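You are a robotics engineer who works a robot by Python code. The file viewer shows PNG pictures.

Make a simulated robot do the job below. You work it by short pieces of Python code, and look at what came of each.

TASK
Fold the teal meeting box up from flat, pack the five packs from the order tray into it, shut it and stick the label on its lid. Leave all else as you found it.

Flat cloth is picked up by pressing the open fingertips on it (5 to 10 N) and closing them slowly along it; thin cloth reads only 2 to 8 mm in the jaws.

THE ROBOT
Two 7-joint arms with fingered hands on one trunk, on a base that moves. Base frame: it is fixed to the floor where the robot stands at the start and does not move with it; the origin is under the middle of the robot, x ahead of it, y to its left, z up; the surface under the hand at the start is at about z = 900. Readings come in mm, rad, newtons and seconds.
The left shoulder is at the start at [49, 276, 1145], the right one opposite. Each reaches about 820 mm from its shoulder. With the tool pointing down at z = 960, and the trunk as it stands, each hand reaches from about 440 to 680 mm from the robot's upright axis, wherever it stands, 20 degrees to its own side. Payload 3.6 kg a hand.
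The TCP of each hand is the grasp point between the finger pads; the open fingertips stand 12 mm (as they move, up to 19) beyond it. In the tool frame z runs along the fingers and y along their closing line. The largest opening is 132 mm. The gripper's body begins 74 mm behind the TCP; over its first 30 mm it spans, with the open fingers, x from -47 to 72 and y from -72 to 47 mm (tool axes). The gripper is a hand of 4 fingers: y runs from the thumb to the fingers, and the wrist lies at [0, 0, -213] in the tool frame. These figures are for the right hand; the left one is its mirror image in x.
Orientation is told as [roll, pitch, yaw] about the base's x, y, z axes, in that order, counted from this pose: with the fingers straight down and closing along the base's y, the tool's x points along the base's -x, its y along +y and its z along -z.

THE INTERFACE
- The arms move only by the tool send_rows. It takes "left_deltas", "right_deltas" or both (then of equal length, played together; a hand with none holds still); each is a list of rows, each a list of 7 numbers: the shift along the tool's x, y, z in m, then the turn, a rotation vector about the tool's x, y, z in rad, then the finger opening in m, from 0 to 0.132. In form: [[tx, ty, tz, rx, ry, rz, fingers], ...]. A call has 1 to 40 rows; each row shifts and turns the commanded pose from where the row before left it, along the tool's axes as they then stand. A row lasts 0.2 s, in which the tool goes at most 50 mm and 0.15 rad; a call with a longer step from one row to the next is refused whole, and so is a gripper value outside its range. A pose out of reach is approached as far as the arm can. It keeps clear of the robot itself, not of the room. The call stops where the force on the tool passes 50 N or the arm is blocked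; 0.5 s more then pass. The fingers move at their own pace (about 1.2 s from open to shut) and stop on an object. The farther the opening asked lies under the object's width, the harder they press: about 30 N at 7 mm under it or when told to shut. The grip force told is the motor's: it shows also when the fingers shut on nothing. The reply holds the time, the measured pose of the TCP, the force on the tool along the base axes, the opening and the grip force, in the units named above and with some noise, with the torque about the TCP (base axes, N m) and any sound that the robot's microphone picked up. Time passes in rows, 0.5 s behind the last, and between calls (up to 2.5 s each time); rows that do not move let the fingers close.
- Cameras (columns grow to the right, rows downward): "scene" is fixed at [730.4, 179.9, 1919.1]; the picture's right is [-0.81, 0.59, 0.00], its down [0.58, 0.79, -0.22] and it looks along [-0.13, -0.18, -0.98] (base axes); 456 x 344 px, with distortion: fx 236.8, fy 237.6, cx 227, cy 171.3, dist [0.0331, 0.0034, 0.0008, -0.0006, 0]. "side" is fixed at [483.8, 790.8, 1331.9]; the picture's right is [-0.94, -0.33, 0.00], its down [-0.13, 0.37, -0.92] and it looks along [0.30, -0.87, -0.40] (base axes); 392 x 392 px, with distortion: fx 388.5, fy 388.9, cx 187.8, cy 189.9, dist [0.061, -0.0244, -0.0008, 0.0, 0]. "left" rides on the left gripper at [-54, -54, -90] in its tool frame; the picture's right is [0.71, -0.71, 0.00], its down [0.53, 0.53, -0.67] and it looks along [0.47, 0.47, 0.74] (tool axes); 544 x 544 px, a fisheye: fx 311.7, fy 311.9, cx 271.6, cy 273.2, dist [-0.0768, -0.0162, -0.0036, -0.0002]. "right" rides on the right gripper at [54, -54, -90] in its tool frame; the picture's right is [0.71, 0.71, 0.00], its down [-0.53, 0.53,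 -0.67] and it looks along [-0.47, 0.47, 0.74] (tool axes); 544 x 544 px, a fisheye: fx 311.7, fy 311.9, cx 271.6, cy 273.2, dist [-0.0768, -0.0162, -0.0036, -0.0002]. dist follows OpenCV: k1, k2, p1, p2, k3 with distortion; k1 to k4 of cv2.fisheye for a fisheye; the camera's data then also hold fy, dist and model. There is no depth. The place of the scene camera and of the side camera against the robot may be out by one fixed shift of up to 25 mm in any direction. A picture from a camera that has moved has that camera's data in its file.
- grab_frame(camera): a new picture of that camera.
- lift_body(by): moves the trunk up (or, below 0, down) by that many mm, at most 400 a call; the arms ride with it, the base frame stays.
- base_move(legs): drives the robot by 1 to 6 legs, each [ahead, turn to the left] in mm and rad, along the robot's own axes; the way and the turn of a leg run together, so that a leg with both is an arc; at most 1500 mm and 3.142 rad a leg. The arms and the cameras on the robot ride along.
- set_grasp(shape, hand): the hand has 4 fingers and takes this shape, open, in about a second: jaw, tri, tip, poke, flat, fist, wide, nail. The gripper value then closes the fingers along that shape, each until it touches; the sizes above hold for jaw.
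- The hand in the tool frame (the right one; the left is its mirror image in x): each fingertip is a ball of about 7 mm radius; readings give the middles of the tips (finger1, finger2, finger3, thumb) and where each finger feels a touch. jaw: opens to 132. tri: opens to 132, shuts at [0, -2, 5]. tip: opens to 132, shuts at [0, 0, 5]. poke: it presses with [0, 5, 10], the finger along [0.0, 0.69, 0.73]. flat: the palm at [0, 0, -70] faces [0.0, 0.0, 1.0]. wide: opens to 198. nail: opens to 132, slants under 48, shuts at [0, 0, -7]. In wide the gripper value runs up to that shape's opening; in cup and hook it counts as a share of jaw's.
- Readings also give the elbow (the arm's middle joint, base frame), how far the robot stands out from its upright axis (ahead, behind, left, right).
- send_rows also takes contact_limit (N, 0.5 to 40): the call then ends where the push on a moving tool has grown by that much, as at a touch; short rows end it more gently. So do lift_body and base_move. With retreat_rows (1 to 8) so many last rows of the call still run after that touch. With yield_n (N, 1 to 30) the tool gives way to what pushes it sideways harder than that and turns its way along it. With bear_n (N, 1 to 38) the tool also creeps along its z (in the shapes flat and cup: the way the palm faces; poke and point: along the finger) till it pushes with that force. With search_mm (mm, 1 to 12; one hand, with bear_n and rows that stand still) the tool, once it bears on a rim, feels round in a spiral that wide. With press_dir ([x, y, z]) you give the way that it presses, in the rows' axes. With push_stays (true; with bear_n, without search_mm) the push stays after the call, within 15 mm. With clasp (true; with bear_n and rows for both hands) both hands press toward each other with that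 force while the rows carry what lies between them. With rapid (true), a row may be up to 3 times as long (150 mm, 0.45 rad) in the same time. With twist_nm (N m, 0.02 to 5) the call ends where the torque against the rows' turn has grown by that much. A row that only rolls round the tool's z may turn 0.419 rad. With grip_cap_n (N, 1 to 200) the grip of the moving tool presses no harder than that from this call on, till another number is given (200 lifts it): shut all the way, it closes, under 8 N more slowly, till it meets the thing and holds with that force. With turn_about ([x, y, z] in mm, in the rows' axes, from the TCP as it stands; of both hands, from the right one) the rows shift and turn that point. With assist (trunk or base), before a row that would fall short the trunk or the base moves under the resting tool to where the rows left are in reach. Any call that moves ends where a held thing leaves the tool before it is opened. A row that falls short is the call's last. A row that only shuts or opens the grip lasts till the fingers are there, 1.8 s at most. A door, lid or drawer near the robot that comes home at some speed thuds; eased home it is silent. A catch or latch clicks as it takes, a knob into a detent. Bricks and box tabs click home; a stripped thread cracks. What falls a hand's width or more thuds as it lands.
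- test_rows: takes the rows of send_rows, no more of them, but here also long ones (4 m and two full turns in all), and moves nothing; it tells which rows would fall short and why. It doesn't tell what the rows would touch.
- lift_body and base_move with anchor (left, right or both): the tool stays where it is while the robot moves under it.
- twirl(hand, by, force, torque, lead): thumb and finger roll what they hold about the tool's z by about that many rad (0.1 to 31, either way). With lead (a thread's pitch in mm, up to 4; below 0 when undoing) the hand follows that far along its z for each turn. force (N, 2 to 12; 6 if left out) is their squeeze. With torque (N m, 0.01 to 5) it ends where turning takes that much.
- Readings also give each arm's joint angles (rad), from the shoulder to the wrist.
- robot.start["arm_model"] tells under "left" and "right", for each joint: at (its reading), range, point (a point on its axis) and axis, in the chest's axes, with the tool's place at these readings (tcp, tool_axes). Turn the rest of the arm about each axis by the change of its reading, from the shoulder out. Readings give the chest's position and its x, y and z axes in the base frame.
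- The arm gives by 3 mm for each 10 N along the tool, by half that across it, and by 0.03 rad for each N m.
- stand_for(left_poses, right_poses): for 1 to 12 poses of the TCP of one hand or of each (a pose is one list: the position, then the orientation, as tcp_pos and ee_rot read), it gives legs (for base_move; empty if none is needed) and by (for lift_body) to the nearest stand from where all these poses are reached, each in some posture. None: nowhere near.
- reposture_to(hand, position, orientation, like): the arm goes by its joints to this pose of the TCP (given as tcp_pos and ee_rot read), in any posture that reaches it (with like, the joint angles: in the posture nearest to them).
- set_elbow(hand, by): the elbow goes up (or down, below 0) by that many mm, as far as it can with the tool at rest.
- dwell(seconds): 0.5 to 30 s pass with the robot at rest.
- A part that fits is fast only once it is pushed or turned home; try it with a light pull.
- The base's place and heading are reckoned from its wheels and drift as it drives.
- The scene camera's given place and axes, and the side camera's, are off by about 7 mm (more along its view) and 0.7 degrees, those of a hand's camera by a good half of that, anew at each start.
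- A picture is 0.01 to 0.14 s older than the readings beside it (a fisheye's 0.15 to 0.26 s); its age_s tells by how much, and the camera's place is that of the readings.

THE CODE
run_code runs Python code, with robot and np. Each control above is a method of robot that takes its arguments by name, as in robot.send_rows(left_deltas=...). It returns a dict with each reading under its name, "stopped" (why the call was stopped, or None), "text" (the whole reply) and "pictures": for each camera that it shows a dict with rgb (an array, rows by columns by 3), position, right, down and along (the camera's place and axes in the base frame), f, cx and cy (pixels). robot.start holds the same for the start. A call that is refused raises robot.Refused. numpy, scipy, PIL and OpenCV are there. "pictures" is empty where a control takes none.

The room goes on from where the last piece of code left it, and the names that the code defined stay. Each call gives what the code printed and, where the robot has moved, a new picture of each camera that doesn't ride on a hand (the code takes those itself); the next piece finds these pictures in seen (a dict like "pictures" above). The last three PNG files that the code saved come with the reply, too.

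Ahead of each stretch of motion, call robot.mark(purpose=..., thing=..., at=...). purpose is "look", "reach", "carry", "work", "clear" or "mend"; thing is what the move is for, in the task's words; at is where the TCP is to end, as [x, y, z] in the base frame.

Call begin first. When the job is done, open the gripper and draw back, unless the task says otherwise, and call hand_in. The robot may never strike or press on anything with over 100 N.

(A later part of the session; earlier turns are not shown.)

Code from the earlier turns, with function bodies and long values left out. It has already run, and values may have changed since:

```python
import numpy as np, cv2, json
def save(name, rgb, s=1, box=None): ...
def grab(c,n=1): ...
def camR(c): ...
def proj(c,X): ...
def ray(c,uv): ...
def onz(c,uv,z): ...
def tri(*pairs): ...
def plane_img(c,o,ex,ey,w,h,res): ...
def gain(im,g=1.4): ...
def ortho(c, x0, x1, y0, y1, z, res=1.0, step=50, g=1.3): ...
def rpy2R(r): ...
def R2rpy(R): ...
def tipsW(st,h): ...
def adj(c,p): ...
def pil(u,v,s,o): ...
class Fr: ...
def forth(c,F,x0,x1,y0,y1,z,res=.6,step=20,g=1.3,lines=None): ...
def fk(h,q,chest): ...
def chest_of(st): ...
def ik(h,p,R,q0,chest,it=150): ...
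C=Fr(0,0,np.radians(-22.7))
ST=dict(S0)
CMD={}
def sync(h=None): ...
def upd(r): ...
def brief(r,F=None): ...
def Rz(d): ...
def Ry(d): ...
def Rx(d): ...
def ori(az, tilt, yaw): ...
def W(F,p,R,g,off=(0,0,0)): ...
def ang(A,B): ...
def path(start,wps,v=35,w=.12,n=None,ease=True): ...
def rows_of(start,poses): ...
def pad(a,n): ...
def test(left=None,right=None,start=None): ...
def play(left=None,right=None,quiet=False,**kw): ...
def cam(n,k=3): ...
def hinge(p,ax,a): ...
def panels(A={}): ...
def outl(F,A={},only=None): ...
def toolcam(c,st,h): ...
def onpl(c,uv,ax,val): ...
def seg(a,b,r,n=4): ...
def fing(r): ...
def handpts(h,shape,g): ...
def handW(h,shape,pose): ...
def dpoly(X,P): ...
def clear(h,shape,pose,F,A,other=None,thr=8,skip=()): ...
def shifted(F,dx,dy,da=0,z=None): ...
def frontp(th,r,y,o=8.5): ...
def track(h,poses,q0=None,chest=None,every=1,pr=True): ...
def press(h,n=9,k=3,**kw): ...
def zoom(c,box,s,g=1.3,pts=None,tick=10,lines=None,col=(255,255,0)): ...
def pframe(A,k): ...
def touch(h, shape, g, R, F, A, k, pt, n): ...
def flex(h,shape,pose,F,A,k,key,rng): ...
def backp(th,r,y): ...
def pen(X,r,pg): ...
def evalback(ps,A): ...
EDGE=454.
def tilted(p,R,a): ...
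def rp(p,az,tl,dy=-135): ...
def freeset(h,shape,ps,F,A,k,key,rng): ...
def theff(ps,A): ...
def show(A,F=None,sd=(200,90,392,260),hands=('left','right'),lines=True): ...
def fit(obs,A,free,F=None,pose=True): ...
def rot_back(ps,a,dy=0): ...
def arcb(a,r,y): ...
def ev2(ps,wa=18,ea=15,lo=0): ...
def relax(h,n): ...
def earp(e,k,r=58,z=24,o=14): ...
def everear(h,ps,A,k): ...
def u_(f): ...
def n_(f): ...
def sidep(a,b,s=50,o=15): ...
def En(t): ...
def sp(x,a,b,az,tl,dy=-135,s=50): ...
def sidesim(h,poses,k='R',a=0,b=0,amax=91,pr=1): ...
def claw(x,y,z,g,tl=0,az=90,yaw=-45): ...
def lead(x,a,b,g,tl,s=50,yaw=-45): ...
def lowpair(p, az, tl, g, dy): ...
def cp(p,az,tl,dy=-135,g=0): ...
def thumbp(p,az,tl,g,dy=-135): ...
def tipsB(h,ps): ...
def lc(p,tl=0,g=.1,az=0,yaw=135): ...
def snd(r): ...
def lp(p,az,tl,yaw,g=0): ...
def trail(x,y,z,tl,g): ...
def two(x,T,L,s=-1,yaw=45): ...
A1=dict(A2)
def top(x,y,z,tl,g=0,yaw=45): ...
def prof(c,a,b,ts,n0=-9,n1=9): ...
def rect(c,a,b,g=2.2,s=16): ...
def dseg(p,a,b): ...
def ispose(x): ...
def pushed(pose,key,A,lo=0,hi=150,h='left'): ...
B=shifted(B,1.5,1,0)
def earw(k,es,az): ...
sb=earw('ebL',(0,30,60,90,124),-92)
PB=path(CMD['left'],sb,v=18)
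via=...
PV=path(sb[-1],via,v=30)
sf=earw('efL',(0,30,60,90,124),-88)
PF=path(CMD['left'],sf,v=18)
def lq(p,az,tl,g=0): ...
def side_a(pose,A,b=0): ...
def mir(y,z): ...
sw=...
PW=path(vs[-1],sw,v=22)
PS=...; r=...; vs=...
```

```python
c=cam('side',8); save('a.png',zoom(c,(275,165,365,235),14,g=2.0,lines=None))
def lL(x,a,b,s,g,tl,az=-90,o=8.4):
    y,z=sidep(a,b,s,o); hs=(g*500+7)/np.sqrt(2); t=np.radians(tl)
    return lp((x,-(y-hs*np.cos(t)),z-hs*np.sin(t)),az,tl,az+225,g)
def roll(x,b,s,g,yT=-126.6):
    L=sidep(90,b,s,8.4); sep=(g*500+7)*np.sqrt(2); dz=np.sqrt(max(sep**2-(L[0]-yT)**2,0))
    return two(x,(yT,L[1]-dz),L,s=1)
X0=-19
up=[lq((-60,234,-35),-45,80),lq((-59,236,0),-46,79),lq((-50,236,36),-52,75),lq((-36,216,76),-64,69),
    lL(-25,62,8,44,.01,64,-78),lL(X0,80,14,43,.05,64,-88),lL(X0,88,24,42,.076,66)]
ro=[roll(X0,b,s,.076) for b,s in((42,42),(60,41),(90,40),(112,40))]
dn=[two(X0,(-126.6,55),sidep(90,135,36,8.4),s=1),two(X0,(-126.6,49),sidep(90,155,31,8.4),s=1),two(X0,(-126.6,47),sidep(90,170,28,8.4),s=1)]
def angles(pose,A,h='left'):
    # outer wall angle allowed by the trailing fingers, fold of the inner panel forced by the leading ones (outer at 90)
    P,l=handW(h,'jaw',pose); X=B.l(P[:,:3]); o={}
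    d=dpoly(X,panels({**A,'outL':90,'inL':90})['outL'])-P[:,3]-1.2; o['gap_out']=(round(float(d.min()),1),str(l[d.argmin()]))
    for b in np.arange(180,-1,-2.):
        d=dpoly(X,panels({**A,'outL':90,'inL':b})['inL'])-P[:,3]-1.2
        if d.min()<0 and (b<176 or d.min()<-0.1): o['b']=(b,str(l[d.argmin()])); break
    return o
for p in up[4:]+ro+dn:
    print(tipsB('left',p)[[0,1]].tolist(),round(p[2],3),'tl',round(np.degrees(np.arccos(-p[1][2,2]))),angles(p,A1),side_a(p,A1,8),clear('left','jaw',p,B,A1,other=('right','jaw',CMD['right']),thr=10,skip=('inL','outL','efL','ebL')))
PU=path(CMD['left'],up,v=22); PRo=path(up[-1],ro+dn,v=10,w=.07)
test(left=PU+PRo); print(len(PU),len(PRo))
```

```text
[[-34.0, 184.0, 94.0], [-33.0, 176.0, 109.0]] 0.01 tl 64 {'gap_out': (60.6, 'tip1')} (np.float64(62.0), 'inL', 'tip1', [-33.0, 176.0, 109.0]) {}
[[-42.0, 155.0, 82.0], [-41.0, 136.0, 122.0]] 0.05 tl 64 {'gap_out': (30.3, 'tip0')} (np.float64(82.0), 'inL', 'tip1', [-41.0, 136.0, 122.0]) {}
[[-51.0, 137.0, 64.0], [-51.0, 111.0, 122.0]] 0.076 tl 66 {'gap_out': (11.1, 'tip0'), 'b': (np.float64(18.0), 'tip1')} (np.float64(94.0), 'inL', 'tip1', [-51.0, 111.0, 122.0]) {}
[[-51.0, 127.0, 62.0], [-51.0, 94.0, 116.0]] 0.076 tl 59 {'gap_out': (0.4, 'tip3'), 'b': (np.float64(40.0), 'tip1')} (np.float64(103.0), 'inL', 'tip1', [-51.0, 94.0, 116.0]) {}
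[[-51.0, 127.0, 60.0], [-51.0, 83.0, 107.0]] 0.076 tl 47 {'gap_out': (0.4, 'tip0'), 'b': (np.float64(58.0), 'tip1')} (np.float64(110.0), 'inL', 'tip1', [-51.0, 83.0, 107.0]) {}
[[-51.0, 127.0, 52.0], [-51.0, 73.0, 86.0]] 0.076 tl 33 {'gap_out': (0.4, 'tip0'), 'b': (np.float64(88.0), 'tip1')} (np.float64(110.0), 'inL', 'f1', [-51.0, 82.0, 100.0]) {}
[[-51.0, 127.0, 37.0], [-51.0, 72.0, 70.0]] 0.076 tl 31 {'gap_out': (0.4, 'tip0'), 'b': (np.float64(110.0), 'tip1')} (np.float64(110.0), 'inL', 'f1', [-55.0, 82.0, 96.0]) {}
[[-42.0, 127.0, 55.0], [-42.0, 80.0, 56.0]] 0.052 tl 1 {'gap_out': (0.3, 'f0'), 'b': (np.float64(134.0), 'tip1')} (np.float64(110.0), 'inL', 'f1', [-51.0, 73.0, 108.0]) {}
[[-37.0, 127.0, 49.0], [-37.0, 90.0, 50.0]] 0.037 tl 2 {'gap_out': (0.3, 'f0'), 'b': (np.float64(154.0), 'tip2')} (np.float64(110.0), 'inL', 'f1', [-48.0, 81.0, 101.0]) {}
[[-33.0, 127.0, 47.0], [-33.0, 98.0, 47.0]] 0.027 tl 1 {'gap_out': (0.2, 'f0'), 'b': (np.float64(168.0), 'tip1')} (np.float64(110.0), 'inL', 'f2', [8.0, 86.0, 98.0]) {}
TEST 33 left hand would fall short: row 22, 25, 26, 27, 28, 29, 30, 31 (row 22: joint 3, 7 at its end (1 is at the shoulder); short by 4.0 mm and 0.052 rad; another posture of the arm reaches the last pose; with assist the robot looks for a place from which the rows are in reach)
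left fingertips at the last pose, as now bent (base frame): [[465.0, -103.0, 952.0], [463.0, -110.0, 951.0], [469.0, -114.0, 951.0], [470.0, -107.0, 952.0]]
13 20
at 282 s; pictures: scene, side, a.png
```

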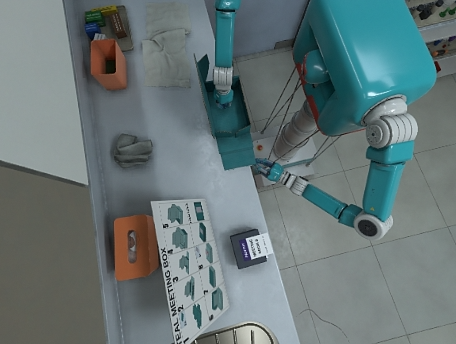

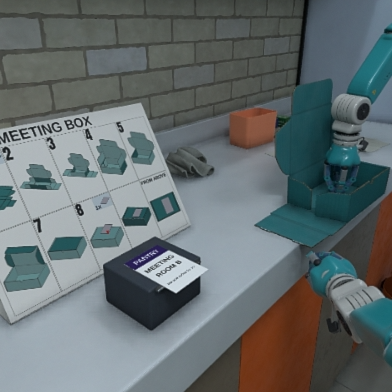

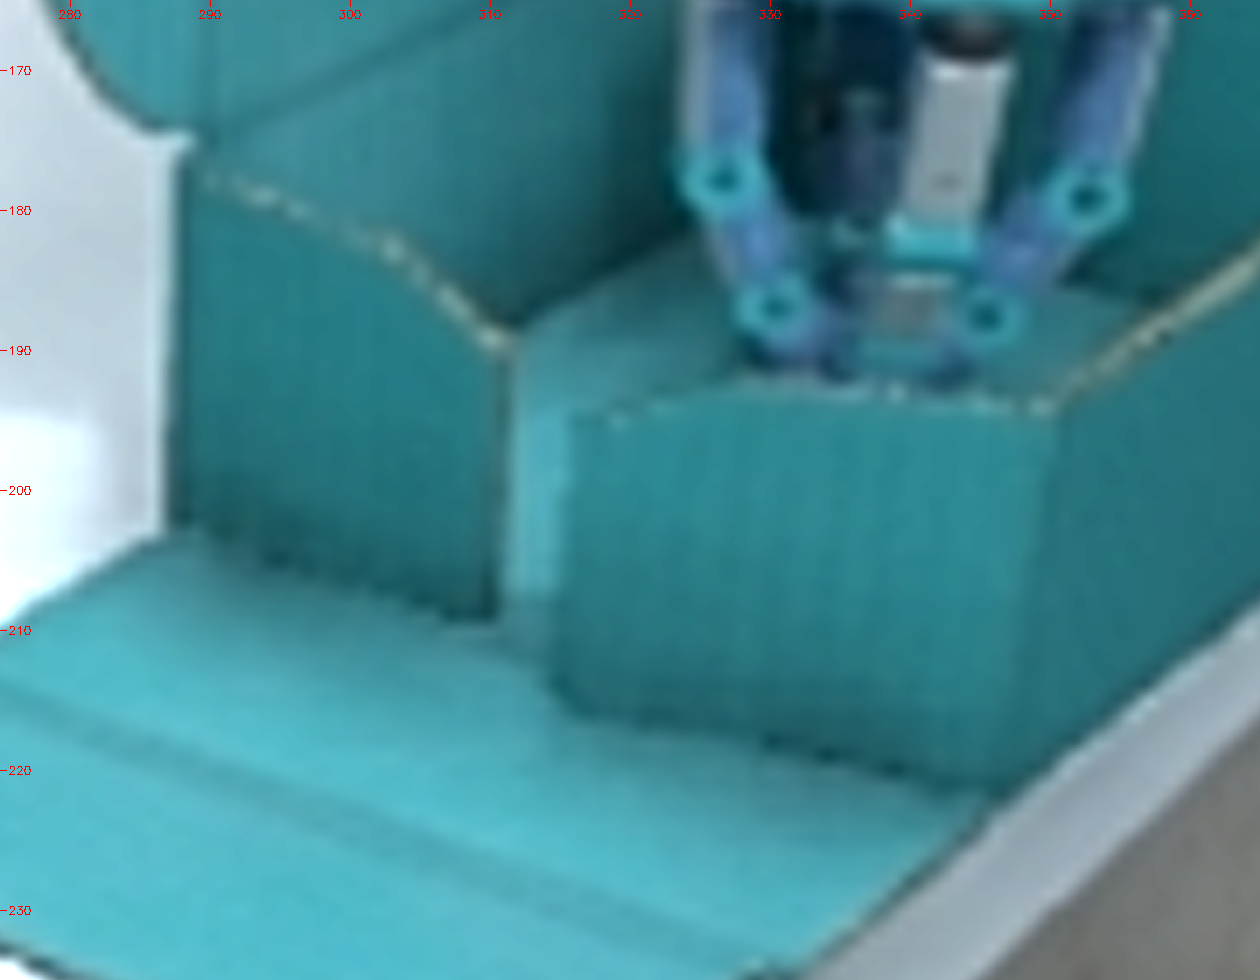

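```python
q,w=track('left',PU+PRo,every=3); print(w)
```

```text
0 [428. 212. 865.] [ 0.17  1.01 -1.13  1.88 -1.99 -0.4   1.89] marg 0.63 j4 err 0 0.00 sw 401 elb [ 147.  559. 1066.]
3 [439. 209. 922.] [ 0.23  1.13 -1.05  2.07 -1.7  -0.23  1.7 ] marg 0.45 j4 err 0 0.00 sw 358 elb [ 158.  579. 1101.]
6 [458. 190. 978.] [ 0.92  1.3  -1.58  2.12 -1.95 -0.19  2.25] marg 0.39 j4 err 0 0.00 sw 344 elb [ 257.  579. 1216.]
9 [ 472.  142. 1006.] [ 1.65  1.03 -2.26  1.95 -2.22 -0.48  2.75] marg 0.25 j7 err 0 0.00 sw 385 elb [ 358.  485. 1327.]
12 [474.  97. 997.] [ 1.69  0.81 -2.33  1.81 -2.18 -0.65  2.75] marg 0.24 j3 err 0 0.00 sw 417 elb [ 391.  428. 1322.]
15 [474.  80. 993.] [ 1.83  0.71 -2.4   1.85 -2.08 -0.52  2.77] marg 0.17 j3 err 0 0.00 sw 409 elb [ 398.  388. 1356.]
18 [473.  75. 987.] [ 2.    0.56 -2.5   1.87 -2.   -0.44  2.86] marg 0.06 j3 err 0 0.00 sw 404 elb [ 395.  331. 1395.]
20 [473.  72. 982.] [ 2.09  0.44 -2.55  1.86 -2.02 -0.39  2.98] marg 0.02 j3 err 3 0.01 sw 406 elb [ 388.  290. 1412.]
21 [473.  70. 975.] [ 2.14  0.36 -2.55  1.85 -1.99 -0.4   2.98] marg 0.02 j3 err 25 0.07 sw 409 elb [ 383.  261. 1418.]
22 [473.  70. 965.] [ 2.12  0.34 -2.55  1.83 -1.98 -0.38  2.98] marg 0.02 j3 err 24 0.07 sw 412 elb [ 385.  257. 1411.]
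23 [473.  70. 960.] [ 2.14  0.29 -2.55  1.82 -1.96 -0.39  2.98] marg 0.02 j3 err 38 0.11 sw 414 elb [ 381.  238. 1413.]
24 [473.  70. 960.] [ 2.21  0.2  -2.55  1.83 -1.93 -0.42  2.98] marg 0.02 j3 err 66 0.20 sw 413 elb [ 367.  206. 1422.]
25 [473.  70. 960.] [ 2.28  0.11 -2.55  1.83 -1.91 -0.46  2.98] marg 0.02 j3 err 91 0.29 sw 412 elb [ 350.  175. 1428.]
26 [473.  70. 961.] [ 2.35  0.01 -2.55  1.83 -1.89 -0.5   2.98] marg 0.02 j3 err 114 0.38 sw 411 elb [ 330.  146. 1430.]
27 [473.  70. 961.] [ 2.41 -0.08 -2.55  1.84 -1.87 -0.55  2.98] marg 0.02 j3 err 134 0.46 sw 411 elb [ 309.  118. 1429.]
28 [473.  70. 962.] [ 2.47 -0.17 -2.55  1.84 -1.86 -0.61  2.98] marg 0.02 j3 err 154 0.54 sw 410 elb [ 287.   92. 1425.]
29 [473.  70. 962.] [ 2.54 -0.27 -2.55  1.84 -1.84 -0.67  2.98] marg 0.02 j3 err 172 0.62 sw 410 elb [ 264.   69. 1416.]
30 [473.  71. 963.] [ 2.6  -0.37 -2.55  1.84 -1.83 -0.75  2.98] marg 0.02 j3 err 190 0.70 sw 410 elb [ 241.   48. 1404.]
31 [474.  77. 956.] [ 2.57 -0.35 -2.55  1.85 -1.83 -0.72  2.98] marg 0.02 j3 err 190 0.68 sw 409 elb [ 248.   51. 1403.]
32 [474.  80. 954.] [ 2.57 -0.36 -2.55  1.85 -1.83 -0.72  2.98] marg 0.02 j3 err 192 0.68 sw 408 elb [ 247.   51. 1402.]
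-22.598122963558367
at 282 s; pictures: none, as the robot has not moved
```

```python
def variant(azs,tls):
    ps=[(-60,234,-35),(-59,236,0),(-52,236,34),(-38,217,73)]
    u=[lq(p,a,t) for p,a,t in zip(ps,azs,tls)]
    return u+[lL(-25,62,8,44,.01,tls[4],azs[4]),lL(X0,80,14,43,.05,tls[5],azs[5]),lL(X0,88,24,42,.076,64)]
V={'a':variant((-45,-50,-66,-84,-90,-90),(80,72,60,52,54,60)),'b':variant((-45,-47,-60,-78,-88,-90),(78,66,54,50,54,60))}
for k,u in V.items():
    PU=path(CMD['left'],u,v=22); PRo=path(u[-1],ro+dn,v=10,w=.07)
    print(k); test(left=PU+PRo); q,w=track('left',PU+PRo,every=6)
    for p in PU: print('   ',B.l(p[0]).round(),side_a(p,A1,6),clear('left','jaw',p,B,A1,thr=8,skip=('inL','outL')))
```

```text
a
TEST 35 every row is in reach
left fingertips at the last pose, as now bent (base frame): [[465.0, -103.0, 952.0], [463.0, -110.0, 951.0], [469.0, -114.0, 951.0], [471.0, -107.0, 952.0]]
0 [428. 212. 865.] [ 0.17  1.01 -1.13  1.88 -1.99 -0.4   1.89] marg 0.63 j4 err 0 0.00 sw 401 elb [ 147.  559. 1066.]
6 [447. 206. 949.] [ 0.8   1.3  -1.36  2.08 -1.03  0.24  1.27] marg 0.44 j4 err 0 0.00 sw 355 elb [ 244.  583. 1202.]
12 [ 475.  124. 1007.] [ 0.96  1.05 -1.22  1.88 -0.92  0.62  1.2 ] marg 0.64 j4 err 0 0.00 sw 402 elb [ 313.  531. 1185.]
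18 [474.  78. 991.] [ 1.17  0.93 -1.43  1.87 -1.14  0.52  1.5 ] marg 0.64 j4 err 0 0.00 sw 402 elb [ 355.  492. 1210.]
24 [473.  70. 965.] [ 1.41  0.79 -1.62  1.85 -1.48  0.67  1.98] marg 0.66 j4 err 0 0.00 sw 408 elb [ 393.  436. 1254.]
30 [473.  70. 962.] [ 1.55  0.6  -1.65  1.76 -1.55  1.03  2.19] marg 0.76 j4 err 0 0.00 sw 429 elb [ 415.  368. 1277.]
34 [474.  80. 954.] [ 1.59  0.53 -1.69  1.7  -1.54  1.14  2.22] marg 0.78 j7 err 0 0.00 sw 439 elb [ 419.  344. 1282.]
    [-70. 242. -37.] None {}
    [-63. 238. -22.] (np.float64(1.0), 'inL', 'f2', [-67.0, 269.0, 3.0]) {'counter': (5, 'tip2')}
    [-62. 240.  -0.] (np.float64(10.0), 'inL', 'f2', [-63.0, 269.0, 26.0]) {'counter': (5, 'tip2')}
    [-60. 240.  14.] (np.float64(15.0), 'inL', 'f2', [-57.0, 268.0, 43.0]) {'counter': (8, 'tip3')}
    [-57. 240.  25.] (np.float64(19.0), 'inL', 'f1', [-74.0, 246.0, 44.0]) {}
    [-54. 240.  35.] (np.float64(26.0), 'inL', 'f1', [-78.0, 247.0, 66.0]) {}
    [-50. 238.  47.] (np.float64(32.0), 'inL', 'f1', [-73.0, 246.0, 79.0]) {}
    [-45. 232.  59.] (np.float64(36.0), 'inL', 'f1', [-67.0, 241.0, 91.0]) {}
    [-39. 223.  74.] (np.float64(42.0), 'inL', 'f1', [-59.0, 232.0, 107.0]) {}
    [-34. 210.  90.] (np.float64(48.0), 'inL', 'f1', [-47.0, 218.0, 112.0]) {}
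    [-28. 195. 103.] (np.float64(58.0), 'inL', 'tip1', [-35.0, 186.0, 106.0]) {}
    [-22. 175. 105.] (np.float64(69.0), 'inL', 'tip2', [-9.0, 164.0, 113.0]) {}
    [-19. 156. 105.] (np.float64(80.0), 'inL', 'tip2', [2.0, 141.0, 121.0]) {}
    [-19. 136.  99.] (np.float64(91.0), 'inL', 'tip1', [-48.0, 118.0, 123.0]) {}
    [-19. 130.  96.] (np.float64(95.0), 'inL', 'tip1', [-51.0, 111.0, 122.0]) {}
b
TEST 35 every row is in reach
left fingertips at the last pose, as now bent (base frame): [[465.0, -103.0, 952.0], [463.0, -110.0, 951.0], [469.0, -114.0, 951.0], [471.0, -107.0, 952.0]]
0 [427. 212. 865.] [ 0.17  1.01 -1.12  1.89 -1.97 -0.38  1.87] marg 0.62 j4 err 0 0.00 sw 399 elb [ 145.  560. 1066.]
6 [447. 205. 951.] [ 1.24  1.29 -1.88  2.16 -0.23 -0.06  0.65] marg 0.35 j4 err 0 0.00 sw 334 elb [ 287.  563. 1265.]
12 [ 475.  123. 1007.] [ 1.33  1.08 -1.72  1.88 -0.29  0.43  0.68] marg 0.63 j4 err 0 0.00 sw 402 elb [ 342.  514. 1262.]
18 [474.  78. 991.] [ 1.49  0.91 -1.86  1.87 -0.46  0.29  0.96] marg 0.64 j4 err 0 0.00 sw 403 elb [ 378.  464. 1283.]
24 [473.  70. 965.] [ 1.86  0.63 -2.21  1.84 -0.57  0.22  1.37] marg 0.36 j3 err 0 0.00 sw 410 elb [ 403.  358. 1363.]
30 [473.  70. 962.] [ 2.1   0.33 -2.35  1.74 -0.67  0.41  1.74] marg 0.22 j3 err 0 0.00 sw 432 elb [ 386.  249. 1407.]
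34 [474.  80. 954.] [ 2.07  0.3  -2.29  1.69 -0.88  0.58  1.95] marg 0.27 j3 err 0 0.00 sw 442 elb [ 390.  241. 1395.]
    [-70. 243. -37.] None {}
    [-63. 238. -24.] (np.float64(1.0), 'inL', 'f2', [-66.0, 268.0, 2.0]) {'counter': (5, 'tip2')}
    [-62. 239.  -5.] (np.float64(9.0), 'inL', 'f2', [-63.0, 267.0, 24.0]) {'counter': (4, 'tip2')}
    [-61. 240.  12.] (np.float64(16.0), 'inL', 'f2', [-58.0, 265.0, 42.0]) {'counter': (7, 'tip3')}
    [-58. 240.  24.] (np.float64(21.0), 'inL', 'f1', [-78.0, 242.0, 50.0]) {}
    [-54. 240.  35.] (np.float64(28.0), 'inL', 'f1', [-77.0, 241.0, 68.0]) {}
    [-50. 237.  49.] (np.float64(34.0), 'inL', 'f1', [-72.0, 240.0, 82.0]) {}
    [-45. 231.  62.] (np.float64(39.0), 'inL', 'f1', [-66.0, 235.0, 95.0]) {}
    [-39. 221.  76.] (np.float64(45.0), 'inL', 'f1', [-59.0, 227.0, 110.0]) {}
    [-33. 208.  92.] (np.float64(50.0), 'inL', 'f1', [-50.0, 215.0, 120.0]) {}
    [-27. 193. 104.] (np.float64(59.0), 'inL', 'tip1', [-35.0, 184.0, 107.0]) {}
    [-22. 173. 105.] (np.float64(70.0), 'inL', 'tip1', [-34.0, 162.0, 113.0]) {}
    [-19. 155. 105.] (np.float64(81.0), 'inL', 'tip1', [-41.0, 140.0, 121.0]) {}
    [-19. 136.  99.] (np.float64(91.0), 'inL', 'tip2', [11.0, 118.0, 123.0]) {}
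    [-19. 130.  96.] (np.float64(95.0), 'inL', 'tip1', [-51.0, 111.0, 122.0]) {}
at 282 s; pictures: scene, side
```

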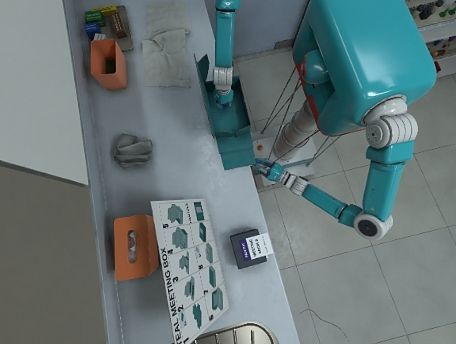

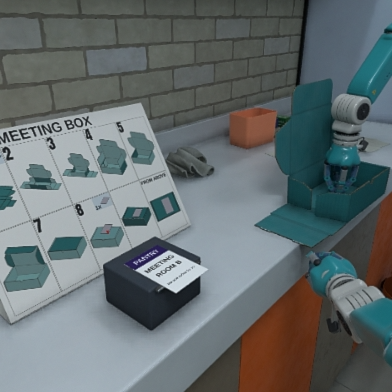

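```python
u=V['a']; PU=path(CMD['left'],u,v=20)
robot.mark(purpose='work',thing='left side wall of the box',at=[float(x) for x in u[-1][0]])
r=play(left=PU); snd(r)
A1.update(outL=88,inL=22,efL=88,ebL=88); show(A1)
```

```text
t 286.0 stopped: None
left pos [473.1  97.  999.8] err [-1.1 -0.5  2.3] rerr [ 0.015  0.    -0.003] F [-0.1  0.7 -0.1] w 74.9 0.1 q [ 0.62  0.79 -0.76  1.84 -1.31  0.9   1.39] elb [ 283.  499. 1081.]
right pos [499.7 -66.1 915.4] err [-0.4  0.  -0.2] rerr [ 0.001 -0.001 -0.001] F [-0.6 -2.5 17.3] w 0.0 30.0 q [ 1.87  0.43 -2.22  1.64 -1.16  0.67  2.24] elb [ 414. -241. 1348.]
  > left_touch: [-, -, [42.4, 4.6, 13.5], -]
  > right_still pressing with: 18
  > left joints allow a turn about the tool's z of: [4.363, -3.491]
at 286 s; pictures: scene, side, a.png, b.png, c.png
```

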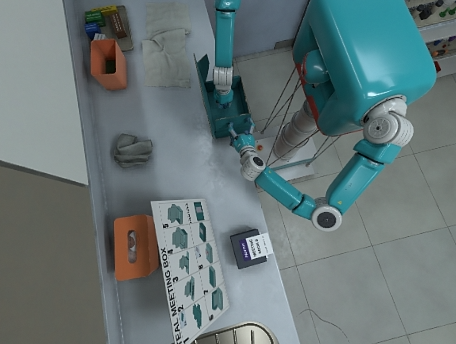

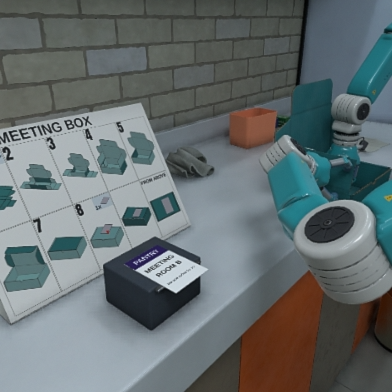

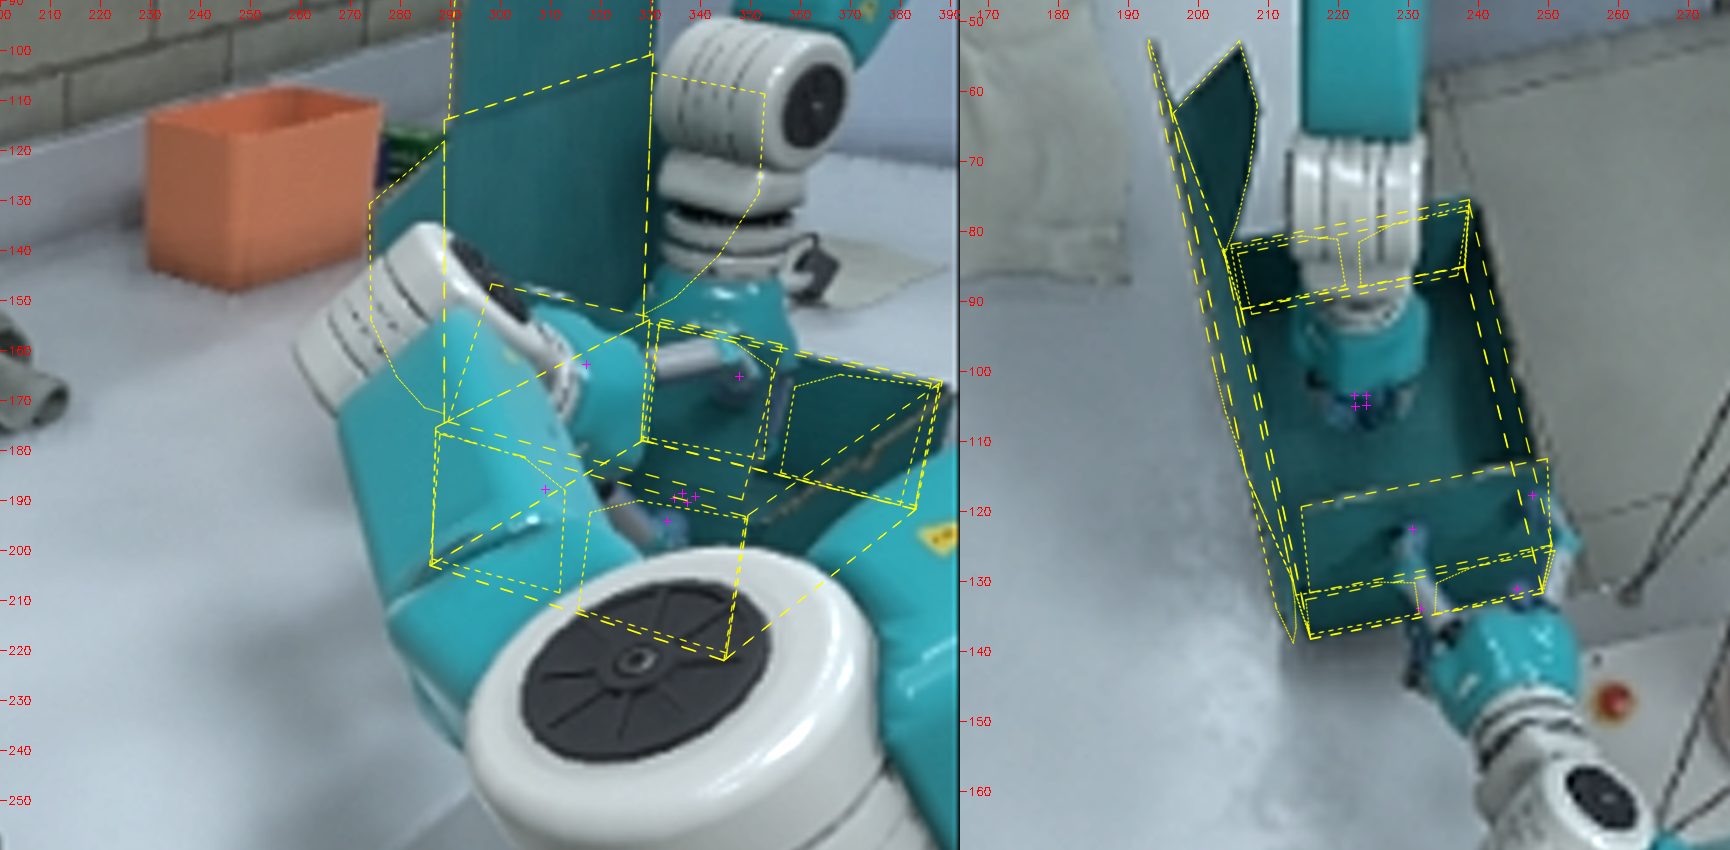

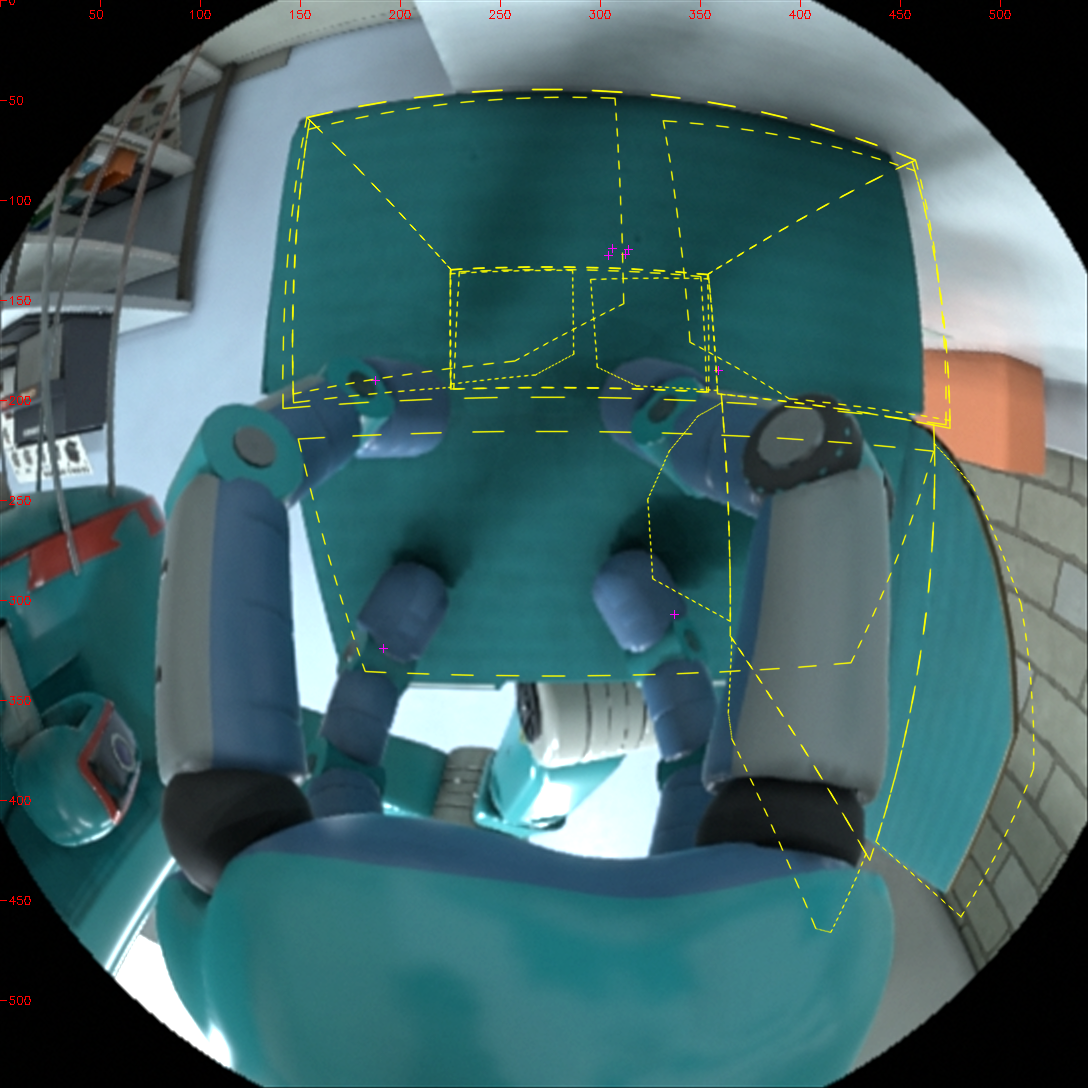

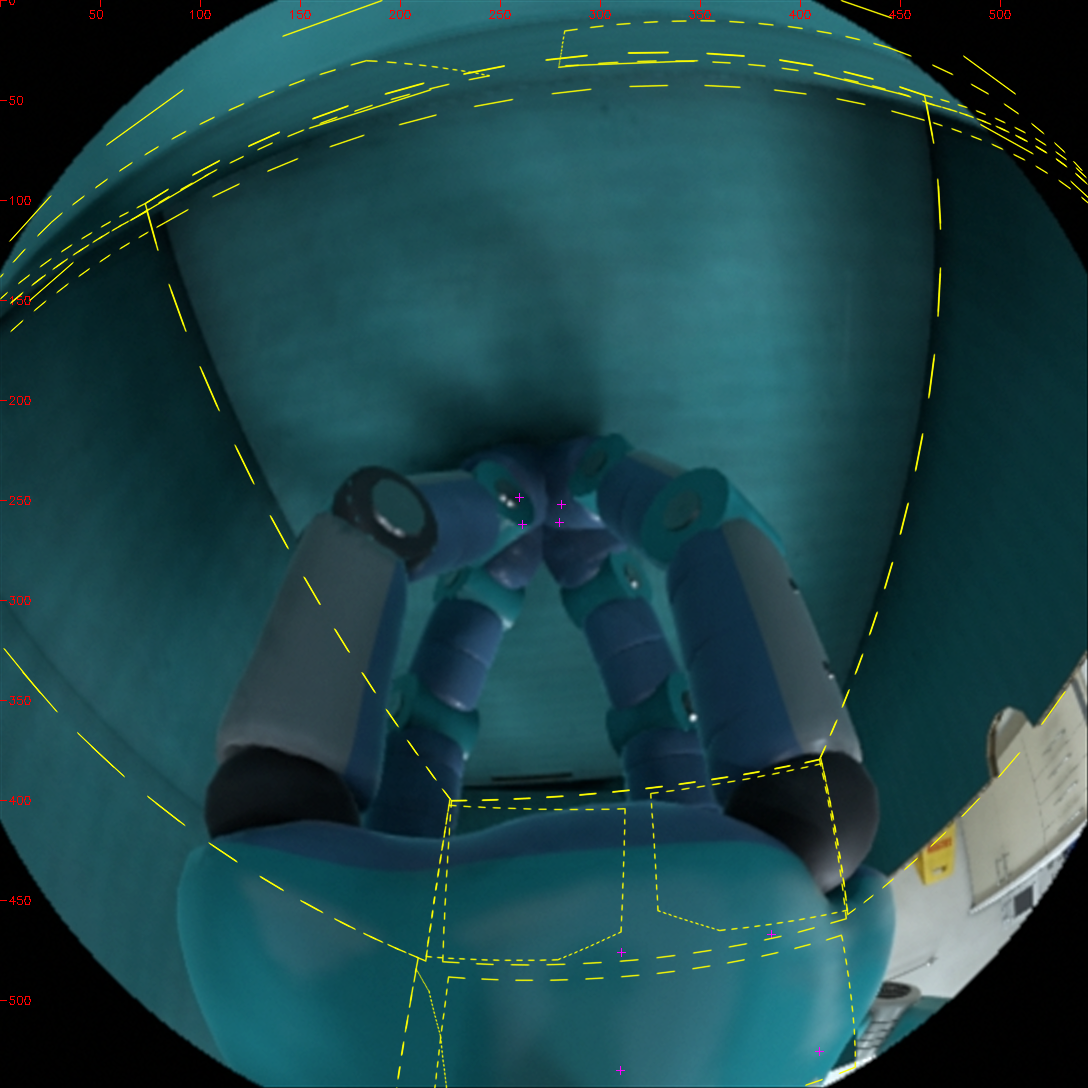

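```python
obs=[('l',300,120,'outL',0),('l',895,163,'outL',1),('l',263,392,'outL',3),('l',924,408,'outL',2),
('r',170,235,'floor',(1,2)),('r',385,670,'floor',(1,2)),('r',928,150,'floor',(0,3)),('r',880,600,'floor',(0,3)),('r',560,80,'inR',(2,3)),('d',952,383,'front',0)]
B2,A2=fit(obs[:8],A1,['outL'])
B3,A3=fit(obs[:4],A1,['outL'])
print(B.l(tipsW(ST,'left')).round(1).tolist(),B.l(tipsW(ST,'right')).round(1).tolist())
```

```text
shift [-3.5 -6.1  0.6] {'outL': 84.7} C [485.  -38.9 902. ] -1.4
res [[-0.3, 2.5], [-0.5, -1.2], [1.3, 3.5], [1.4, 3.1], [-1.8, 0.0], [-3.0, 0.0], [4.5, 0.0], [2.9, 0.0]]
shift [-9.7 -4.7 -3.4] {'outL': 84.9} C [478.8 -37.3 902. ] -5.4
res [[-0.7, 0.0], [-1.0, 0.2], [0.8, 3.6], [0.7, 3.1]]
[[-49.5, 138.6, 68.7], [-59.7, 109.4, 132.0], [9.6, 111.4, 122.1], [9.9, 137.3, 66.9]] [[7.8, -34.8, 9.8], [9.1, -28.6, 7.7], [16.5, -29.4, 7.8], [15.7, -36.8, 8.6]]
at 286 s; pictures: none, as the robot has not moved
```

```python
B=shifted(B,-2,-2,0); A1.update(front=87,back=86)
ro=[roll(X0,b,s,.076,-125.3) for b,s in((42,42),(60,41),(90,40))]
robot.mark(purpose='work',thing='left inner panel of the box',at=[float(x) for x in ro[-1][0]])
r=play(left=path(CMD['left'],ro,v=9,w=.08)); snd(r)
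print(B.l(tipsW(ST,'left')).round(1).tolist(),ST['left_fingertips'])
A1.update(outL=90,inL=88); show(A1)
```

```text
t 288.2 stopped: None
left pos [470.   67.6 977.6] err [-1.2 -0.2  3.3] rerr [ 0.017  0.007 -0.001] F [-0.6  0.5  2.7] w 76.1 0.0 q [ 0.98  0.71 -1.04  1.87 -1.72  1.11  1.96] elb [ 358.  453. 1143.]
right pos [499.7 -66.1 915.4] err [-0.4  0.  -0.2] rerr [ 0.001 -0.001  0.   ] F [ 0.8 -1.5 17.1] w 0.0 30.6 q [ 1.87  0.43 -2.22  1.64 -1.16  0.67  2.24] elb [ 414. -241. 1348.]
  > left_touch: [-, [-4.2, 45.8, 12.7], [46.4, -4.1, 13.0], -]
  > right_still pressing with: 18
  > left joints allow a turn about the tool's z of: [4.887, -1.047]
[[-52.3, 126.0, 53.7], [-52.3, 72.8, 88.8], [11.4, 72.7, 88.5], [11.5, 125.3, 54.1]] [[-45.5, -0.3, 5.0], [-0.6, 45.0, 5.4], [44.6, 0.0, 5.3], [0.3, -44.7, 4.6]]
at 288 s; pictures: scene, side, a.png, b.png, c.png
```

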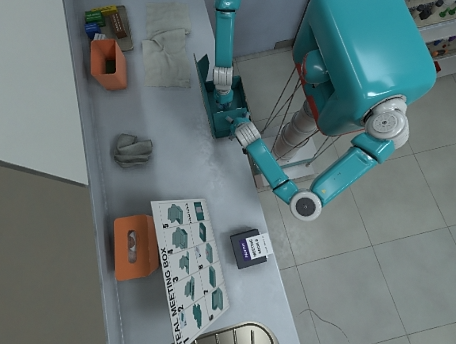

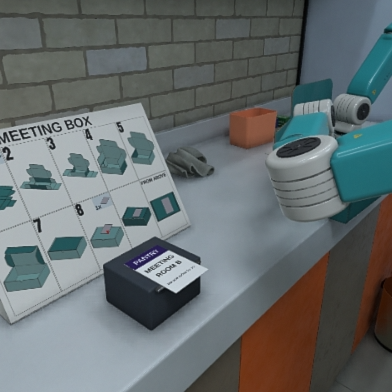

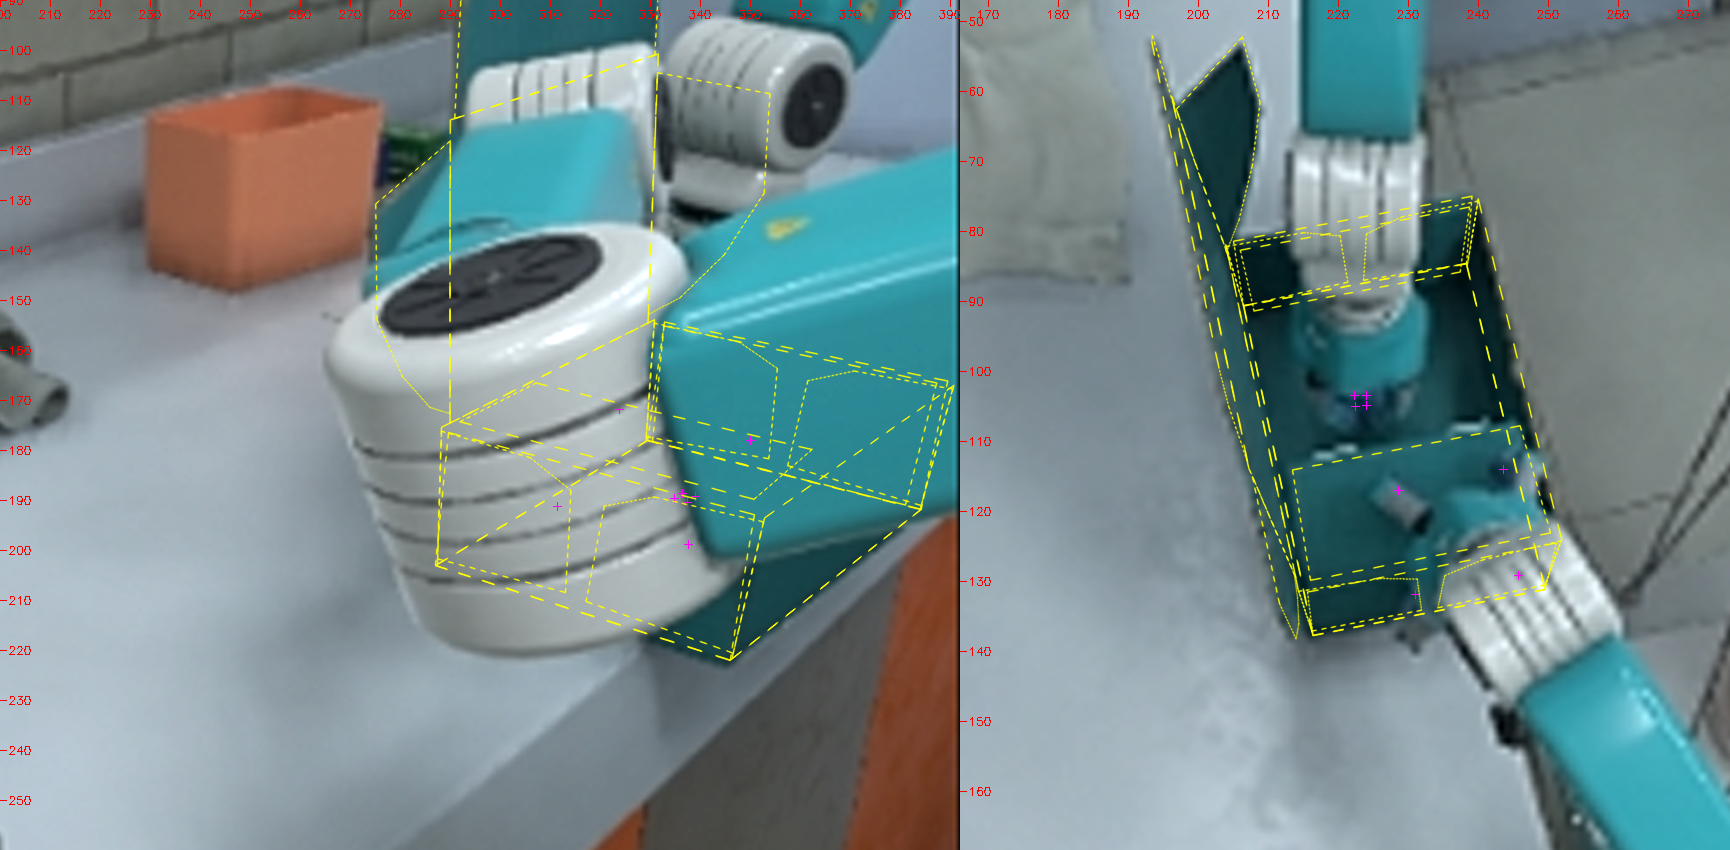

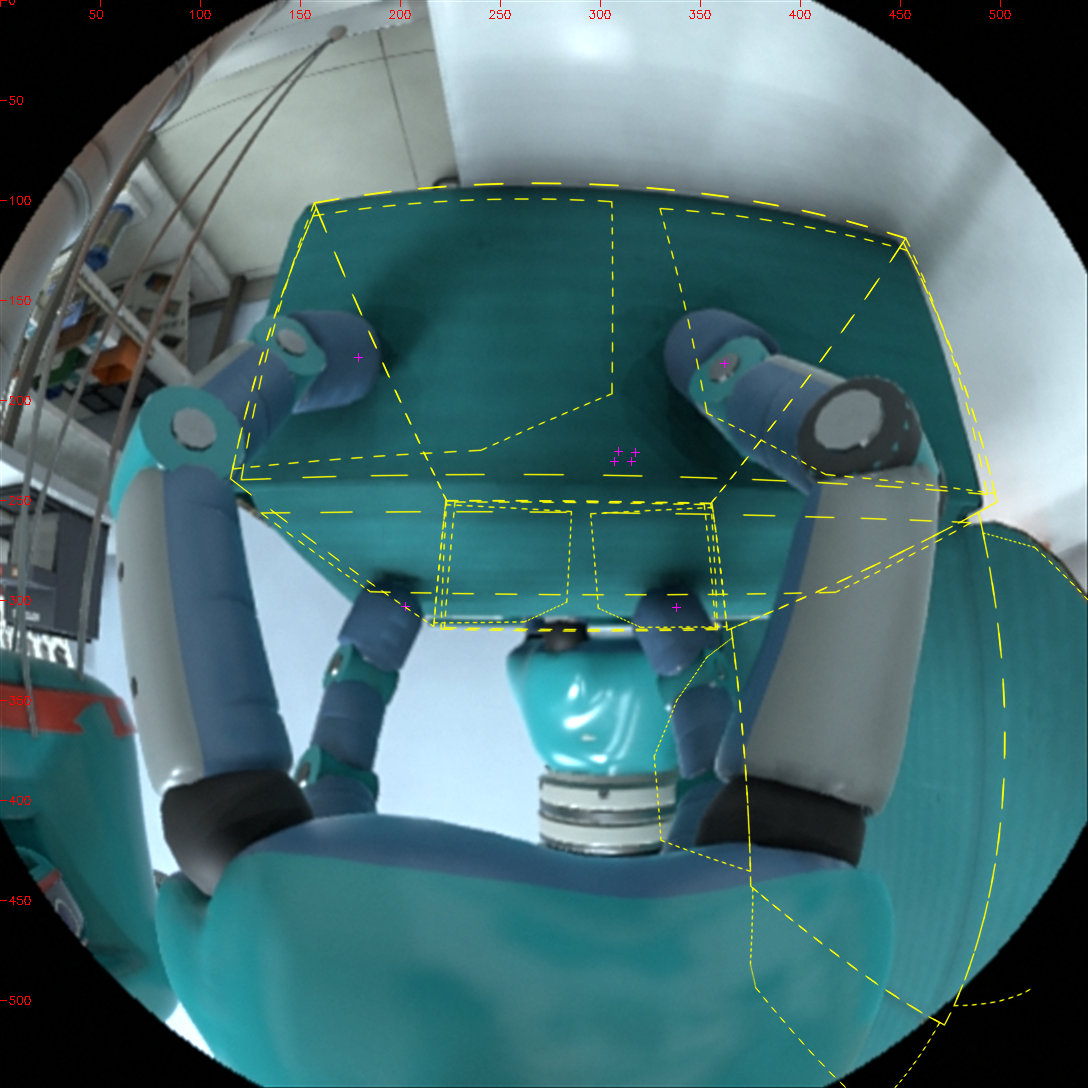

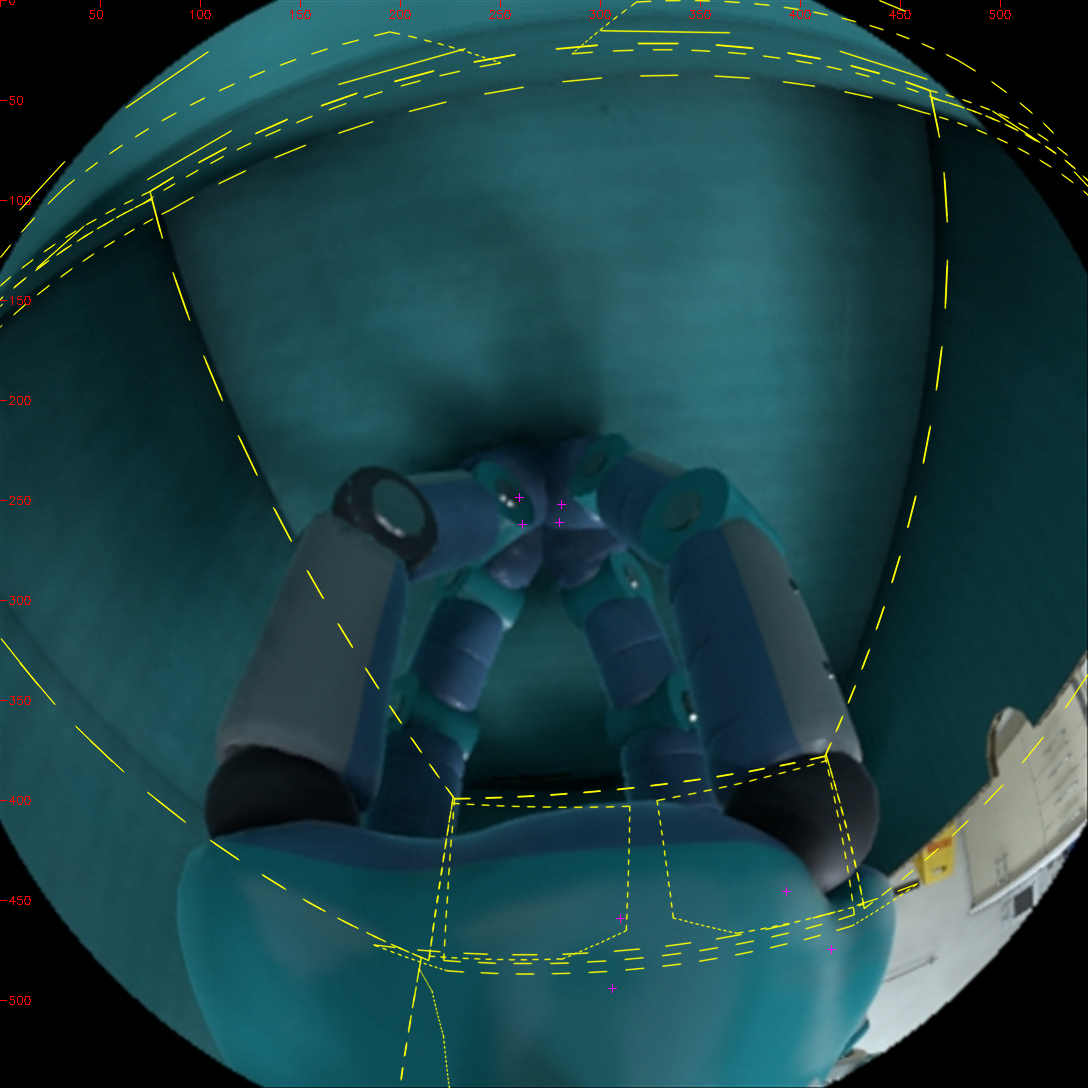

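```python
B=shifted(B,0,-2,0)
r1=[roll(X0,b,s,.076,-125) for b,s in((112,46),(134,54))]
r2=[two(X0,(-125,35),sidep(90,153,42,8.4),s=1),two(X0,(-125,45),sidep(90,168,29,8.2),s=1)]
for p in r1+r2: print(tipsB('left',p)[[0,1]].tolist(),round(p[2],3),'tl',round(np.degrees(np.arccos(-p[1][2,2]))),angles(p,A1),clear('left','jaw',p,B,A1,other=('right','jaw',CMD['right']),thr=10,skip=('inL','outL','efL','ebL')))
P1=path(CMD['left'],r1,v=9,w=.07); P2=path(r1[-1],r2,n=8)
t=test(left=P1+P2)
if 'every row' in t['text']:
    robot.mark(purpose='work',thing='left inner panel of the box',at=[float(x) for x in r2[-1][0]])
    r=play(left=P1); snd(r)
    print(B.l(tipsW(ST,'left')).round(1).tolist())
    A1.update(inL=132); show(A1)
```

```text
[[-51.0, 125.0, 43.0], [-51.0, 66.0, 67.0]] 0.076 tl 23 {'gap_out': (-1.2, 'tip3'), 'b': (np.float64(110.0), 'tip2')} {}
[[-51.0, 125.0, 18.0], [-51.0, 67.0, 44.0]] 0.076 tl 24 {'gap_out': (-1.2, 'tip3'), 'b': (np.float64(132.0), 'tip1')} {}
[[-39.0, 125.0, 35.0], [-39.0, 85.0, 41.0]] 0.044 tl 8 {'gap_out': (-1.2, 'tip3'), 'b': (np.float64(152.0), 'tip1')} {}
[[-33.0, 125.0, 45.0], [-33.0, 97.0, 47.0]] 0.026 tl 4 {'gap_out': (-1.2, 'tip0'), 'b': (np.float64(168.0), 'tip1')} {}
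TEST 16 every row is in reach
left fingertips at the last pose, as now bent (base frame): [[447.0, -71.0, 949.0], [420.0, -128.0, 953.0], [478.0, -155.0, 953.0], [505.0, -97.0, 949.0]]
t 290.3 stopped: None
left pos [469.6  63.1 941.5] err [-1.4  1.4  3.6] rerr [ 0.015 -0.002 -0.003] F [0.  0.4 3.1] w 76.8 0.0 q [ 1.05  0.62 -1.16  1.8  -1.83  1.21  2.05] elb [ 378.  416. 1140.]
right pos [499.7 -66.  915.4] err [-0.5  0.1 -0.2] rerr [ 0.001 -0.001  0.   ] F [ 0.2 -1.5 16.8] w 0.0 30.2 q [ 1.87  0.43 -2.22  1.64 -1.16  0.67  2.24] elb [ 414. -241. 1348.]
  > left_touch: [[-41.2, 4.5, 7.9], [-3.7, 42.0, 7.9], [43.8, -4.6, 7.6], -]
  > right_still pressing with: 18
  > left joints allow a turn about the tool's z of: [5.061, -1.396]
[[-52.3, 127.2, 22.1], [-52.8, 68.4, 46.8], [11.9, 67.8, 47.8], [11.5, 126.3, 23.0]]
at 290 s; pictures: scene, side, a.png, b.png, c.png
```

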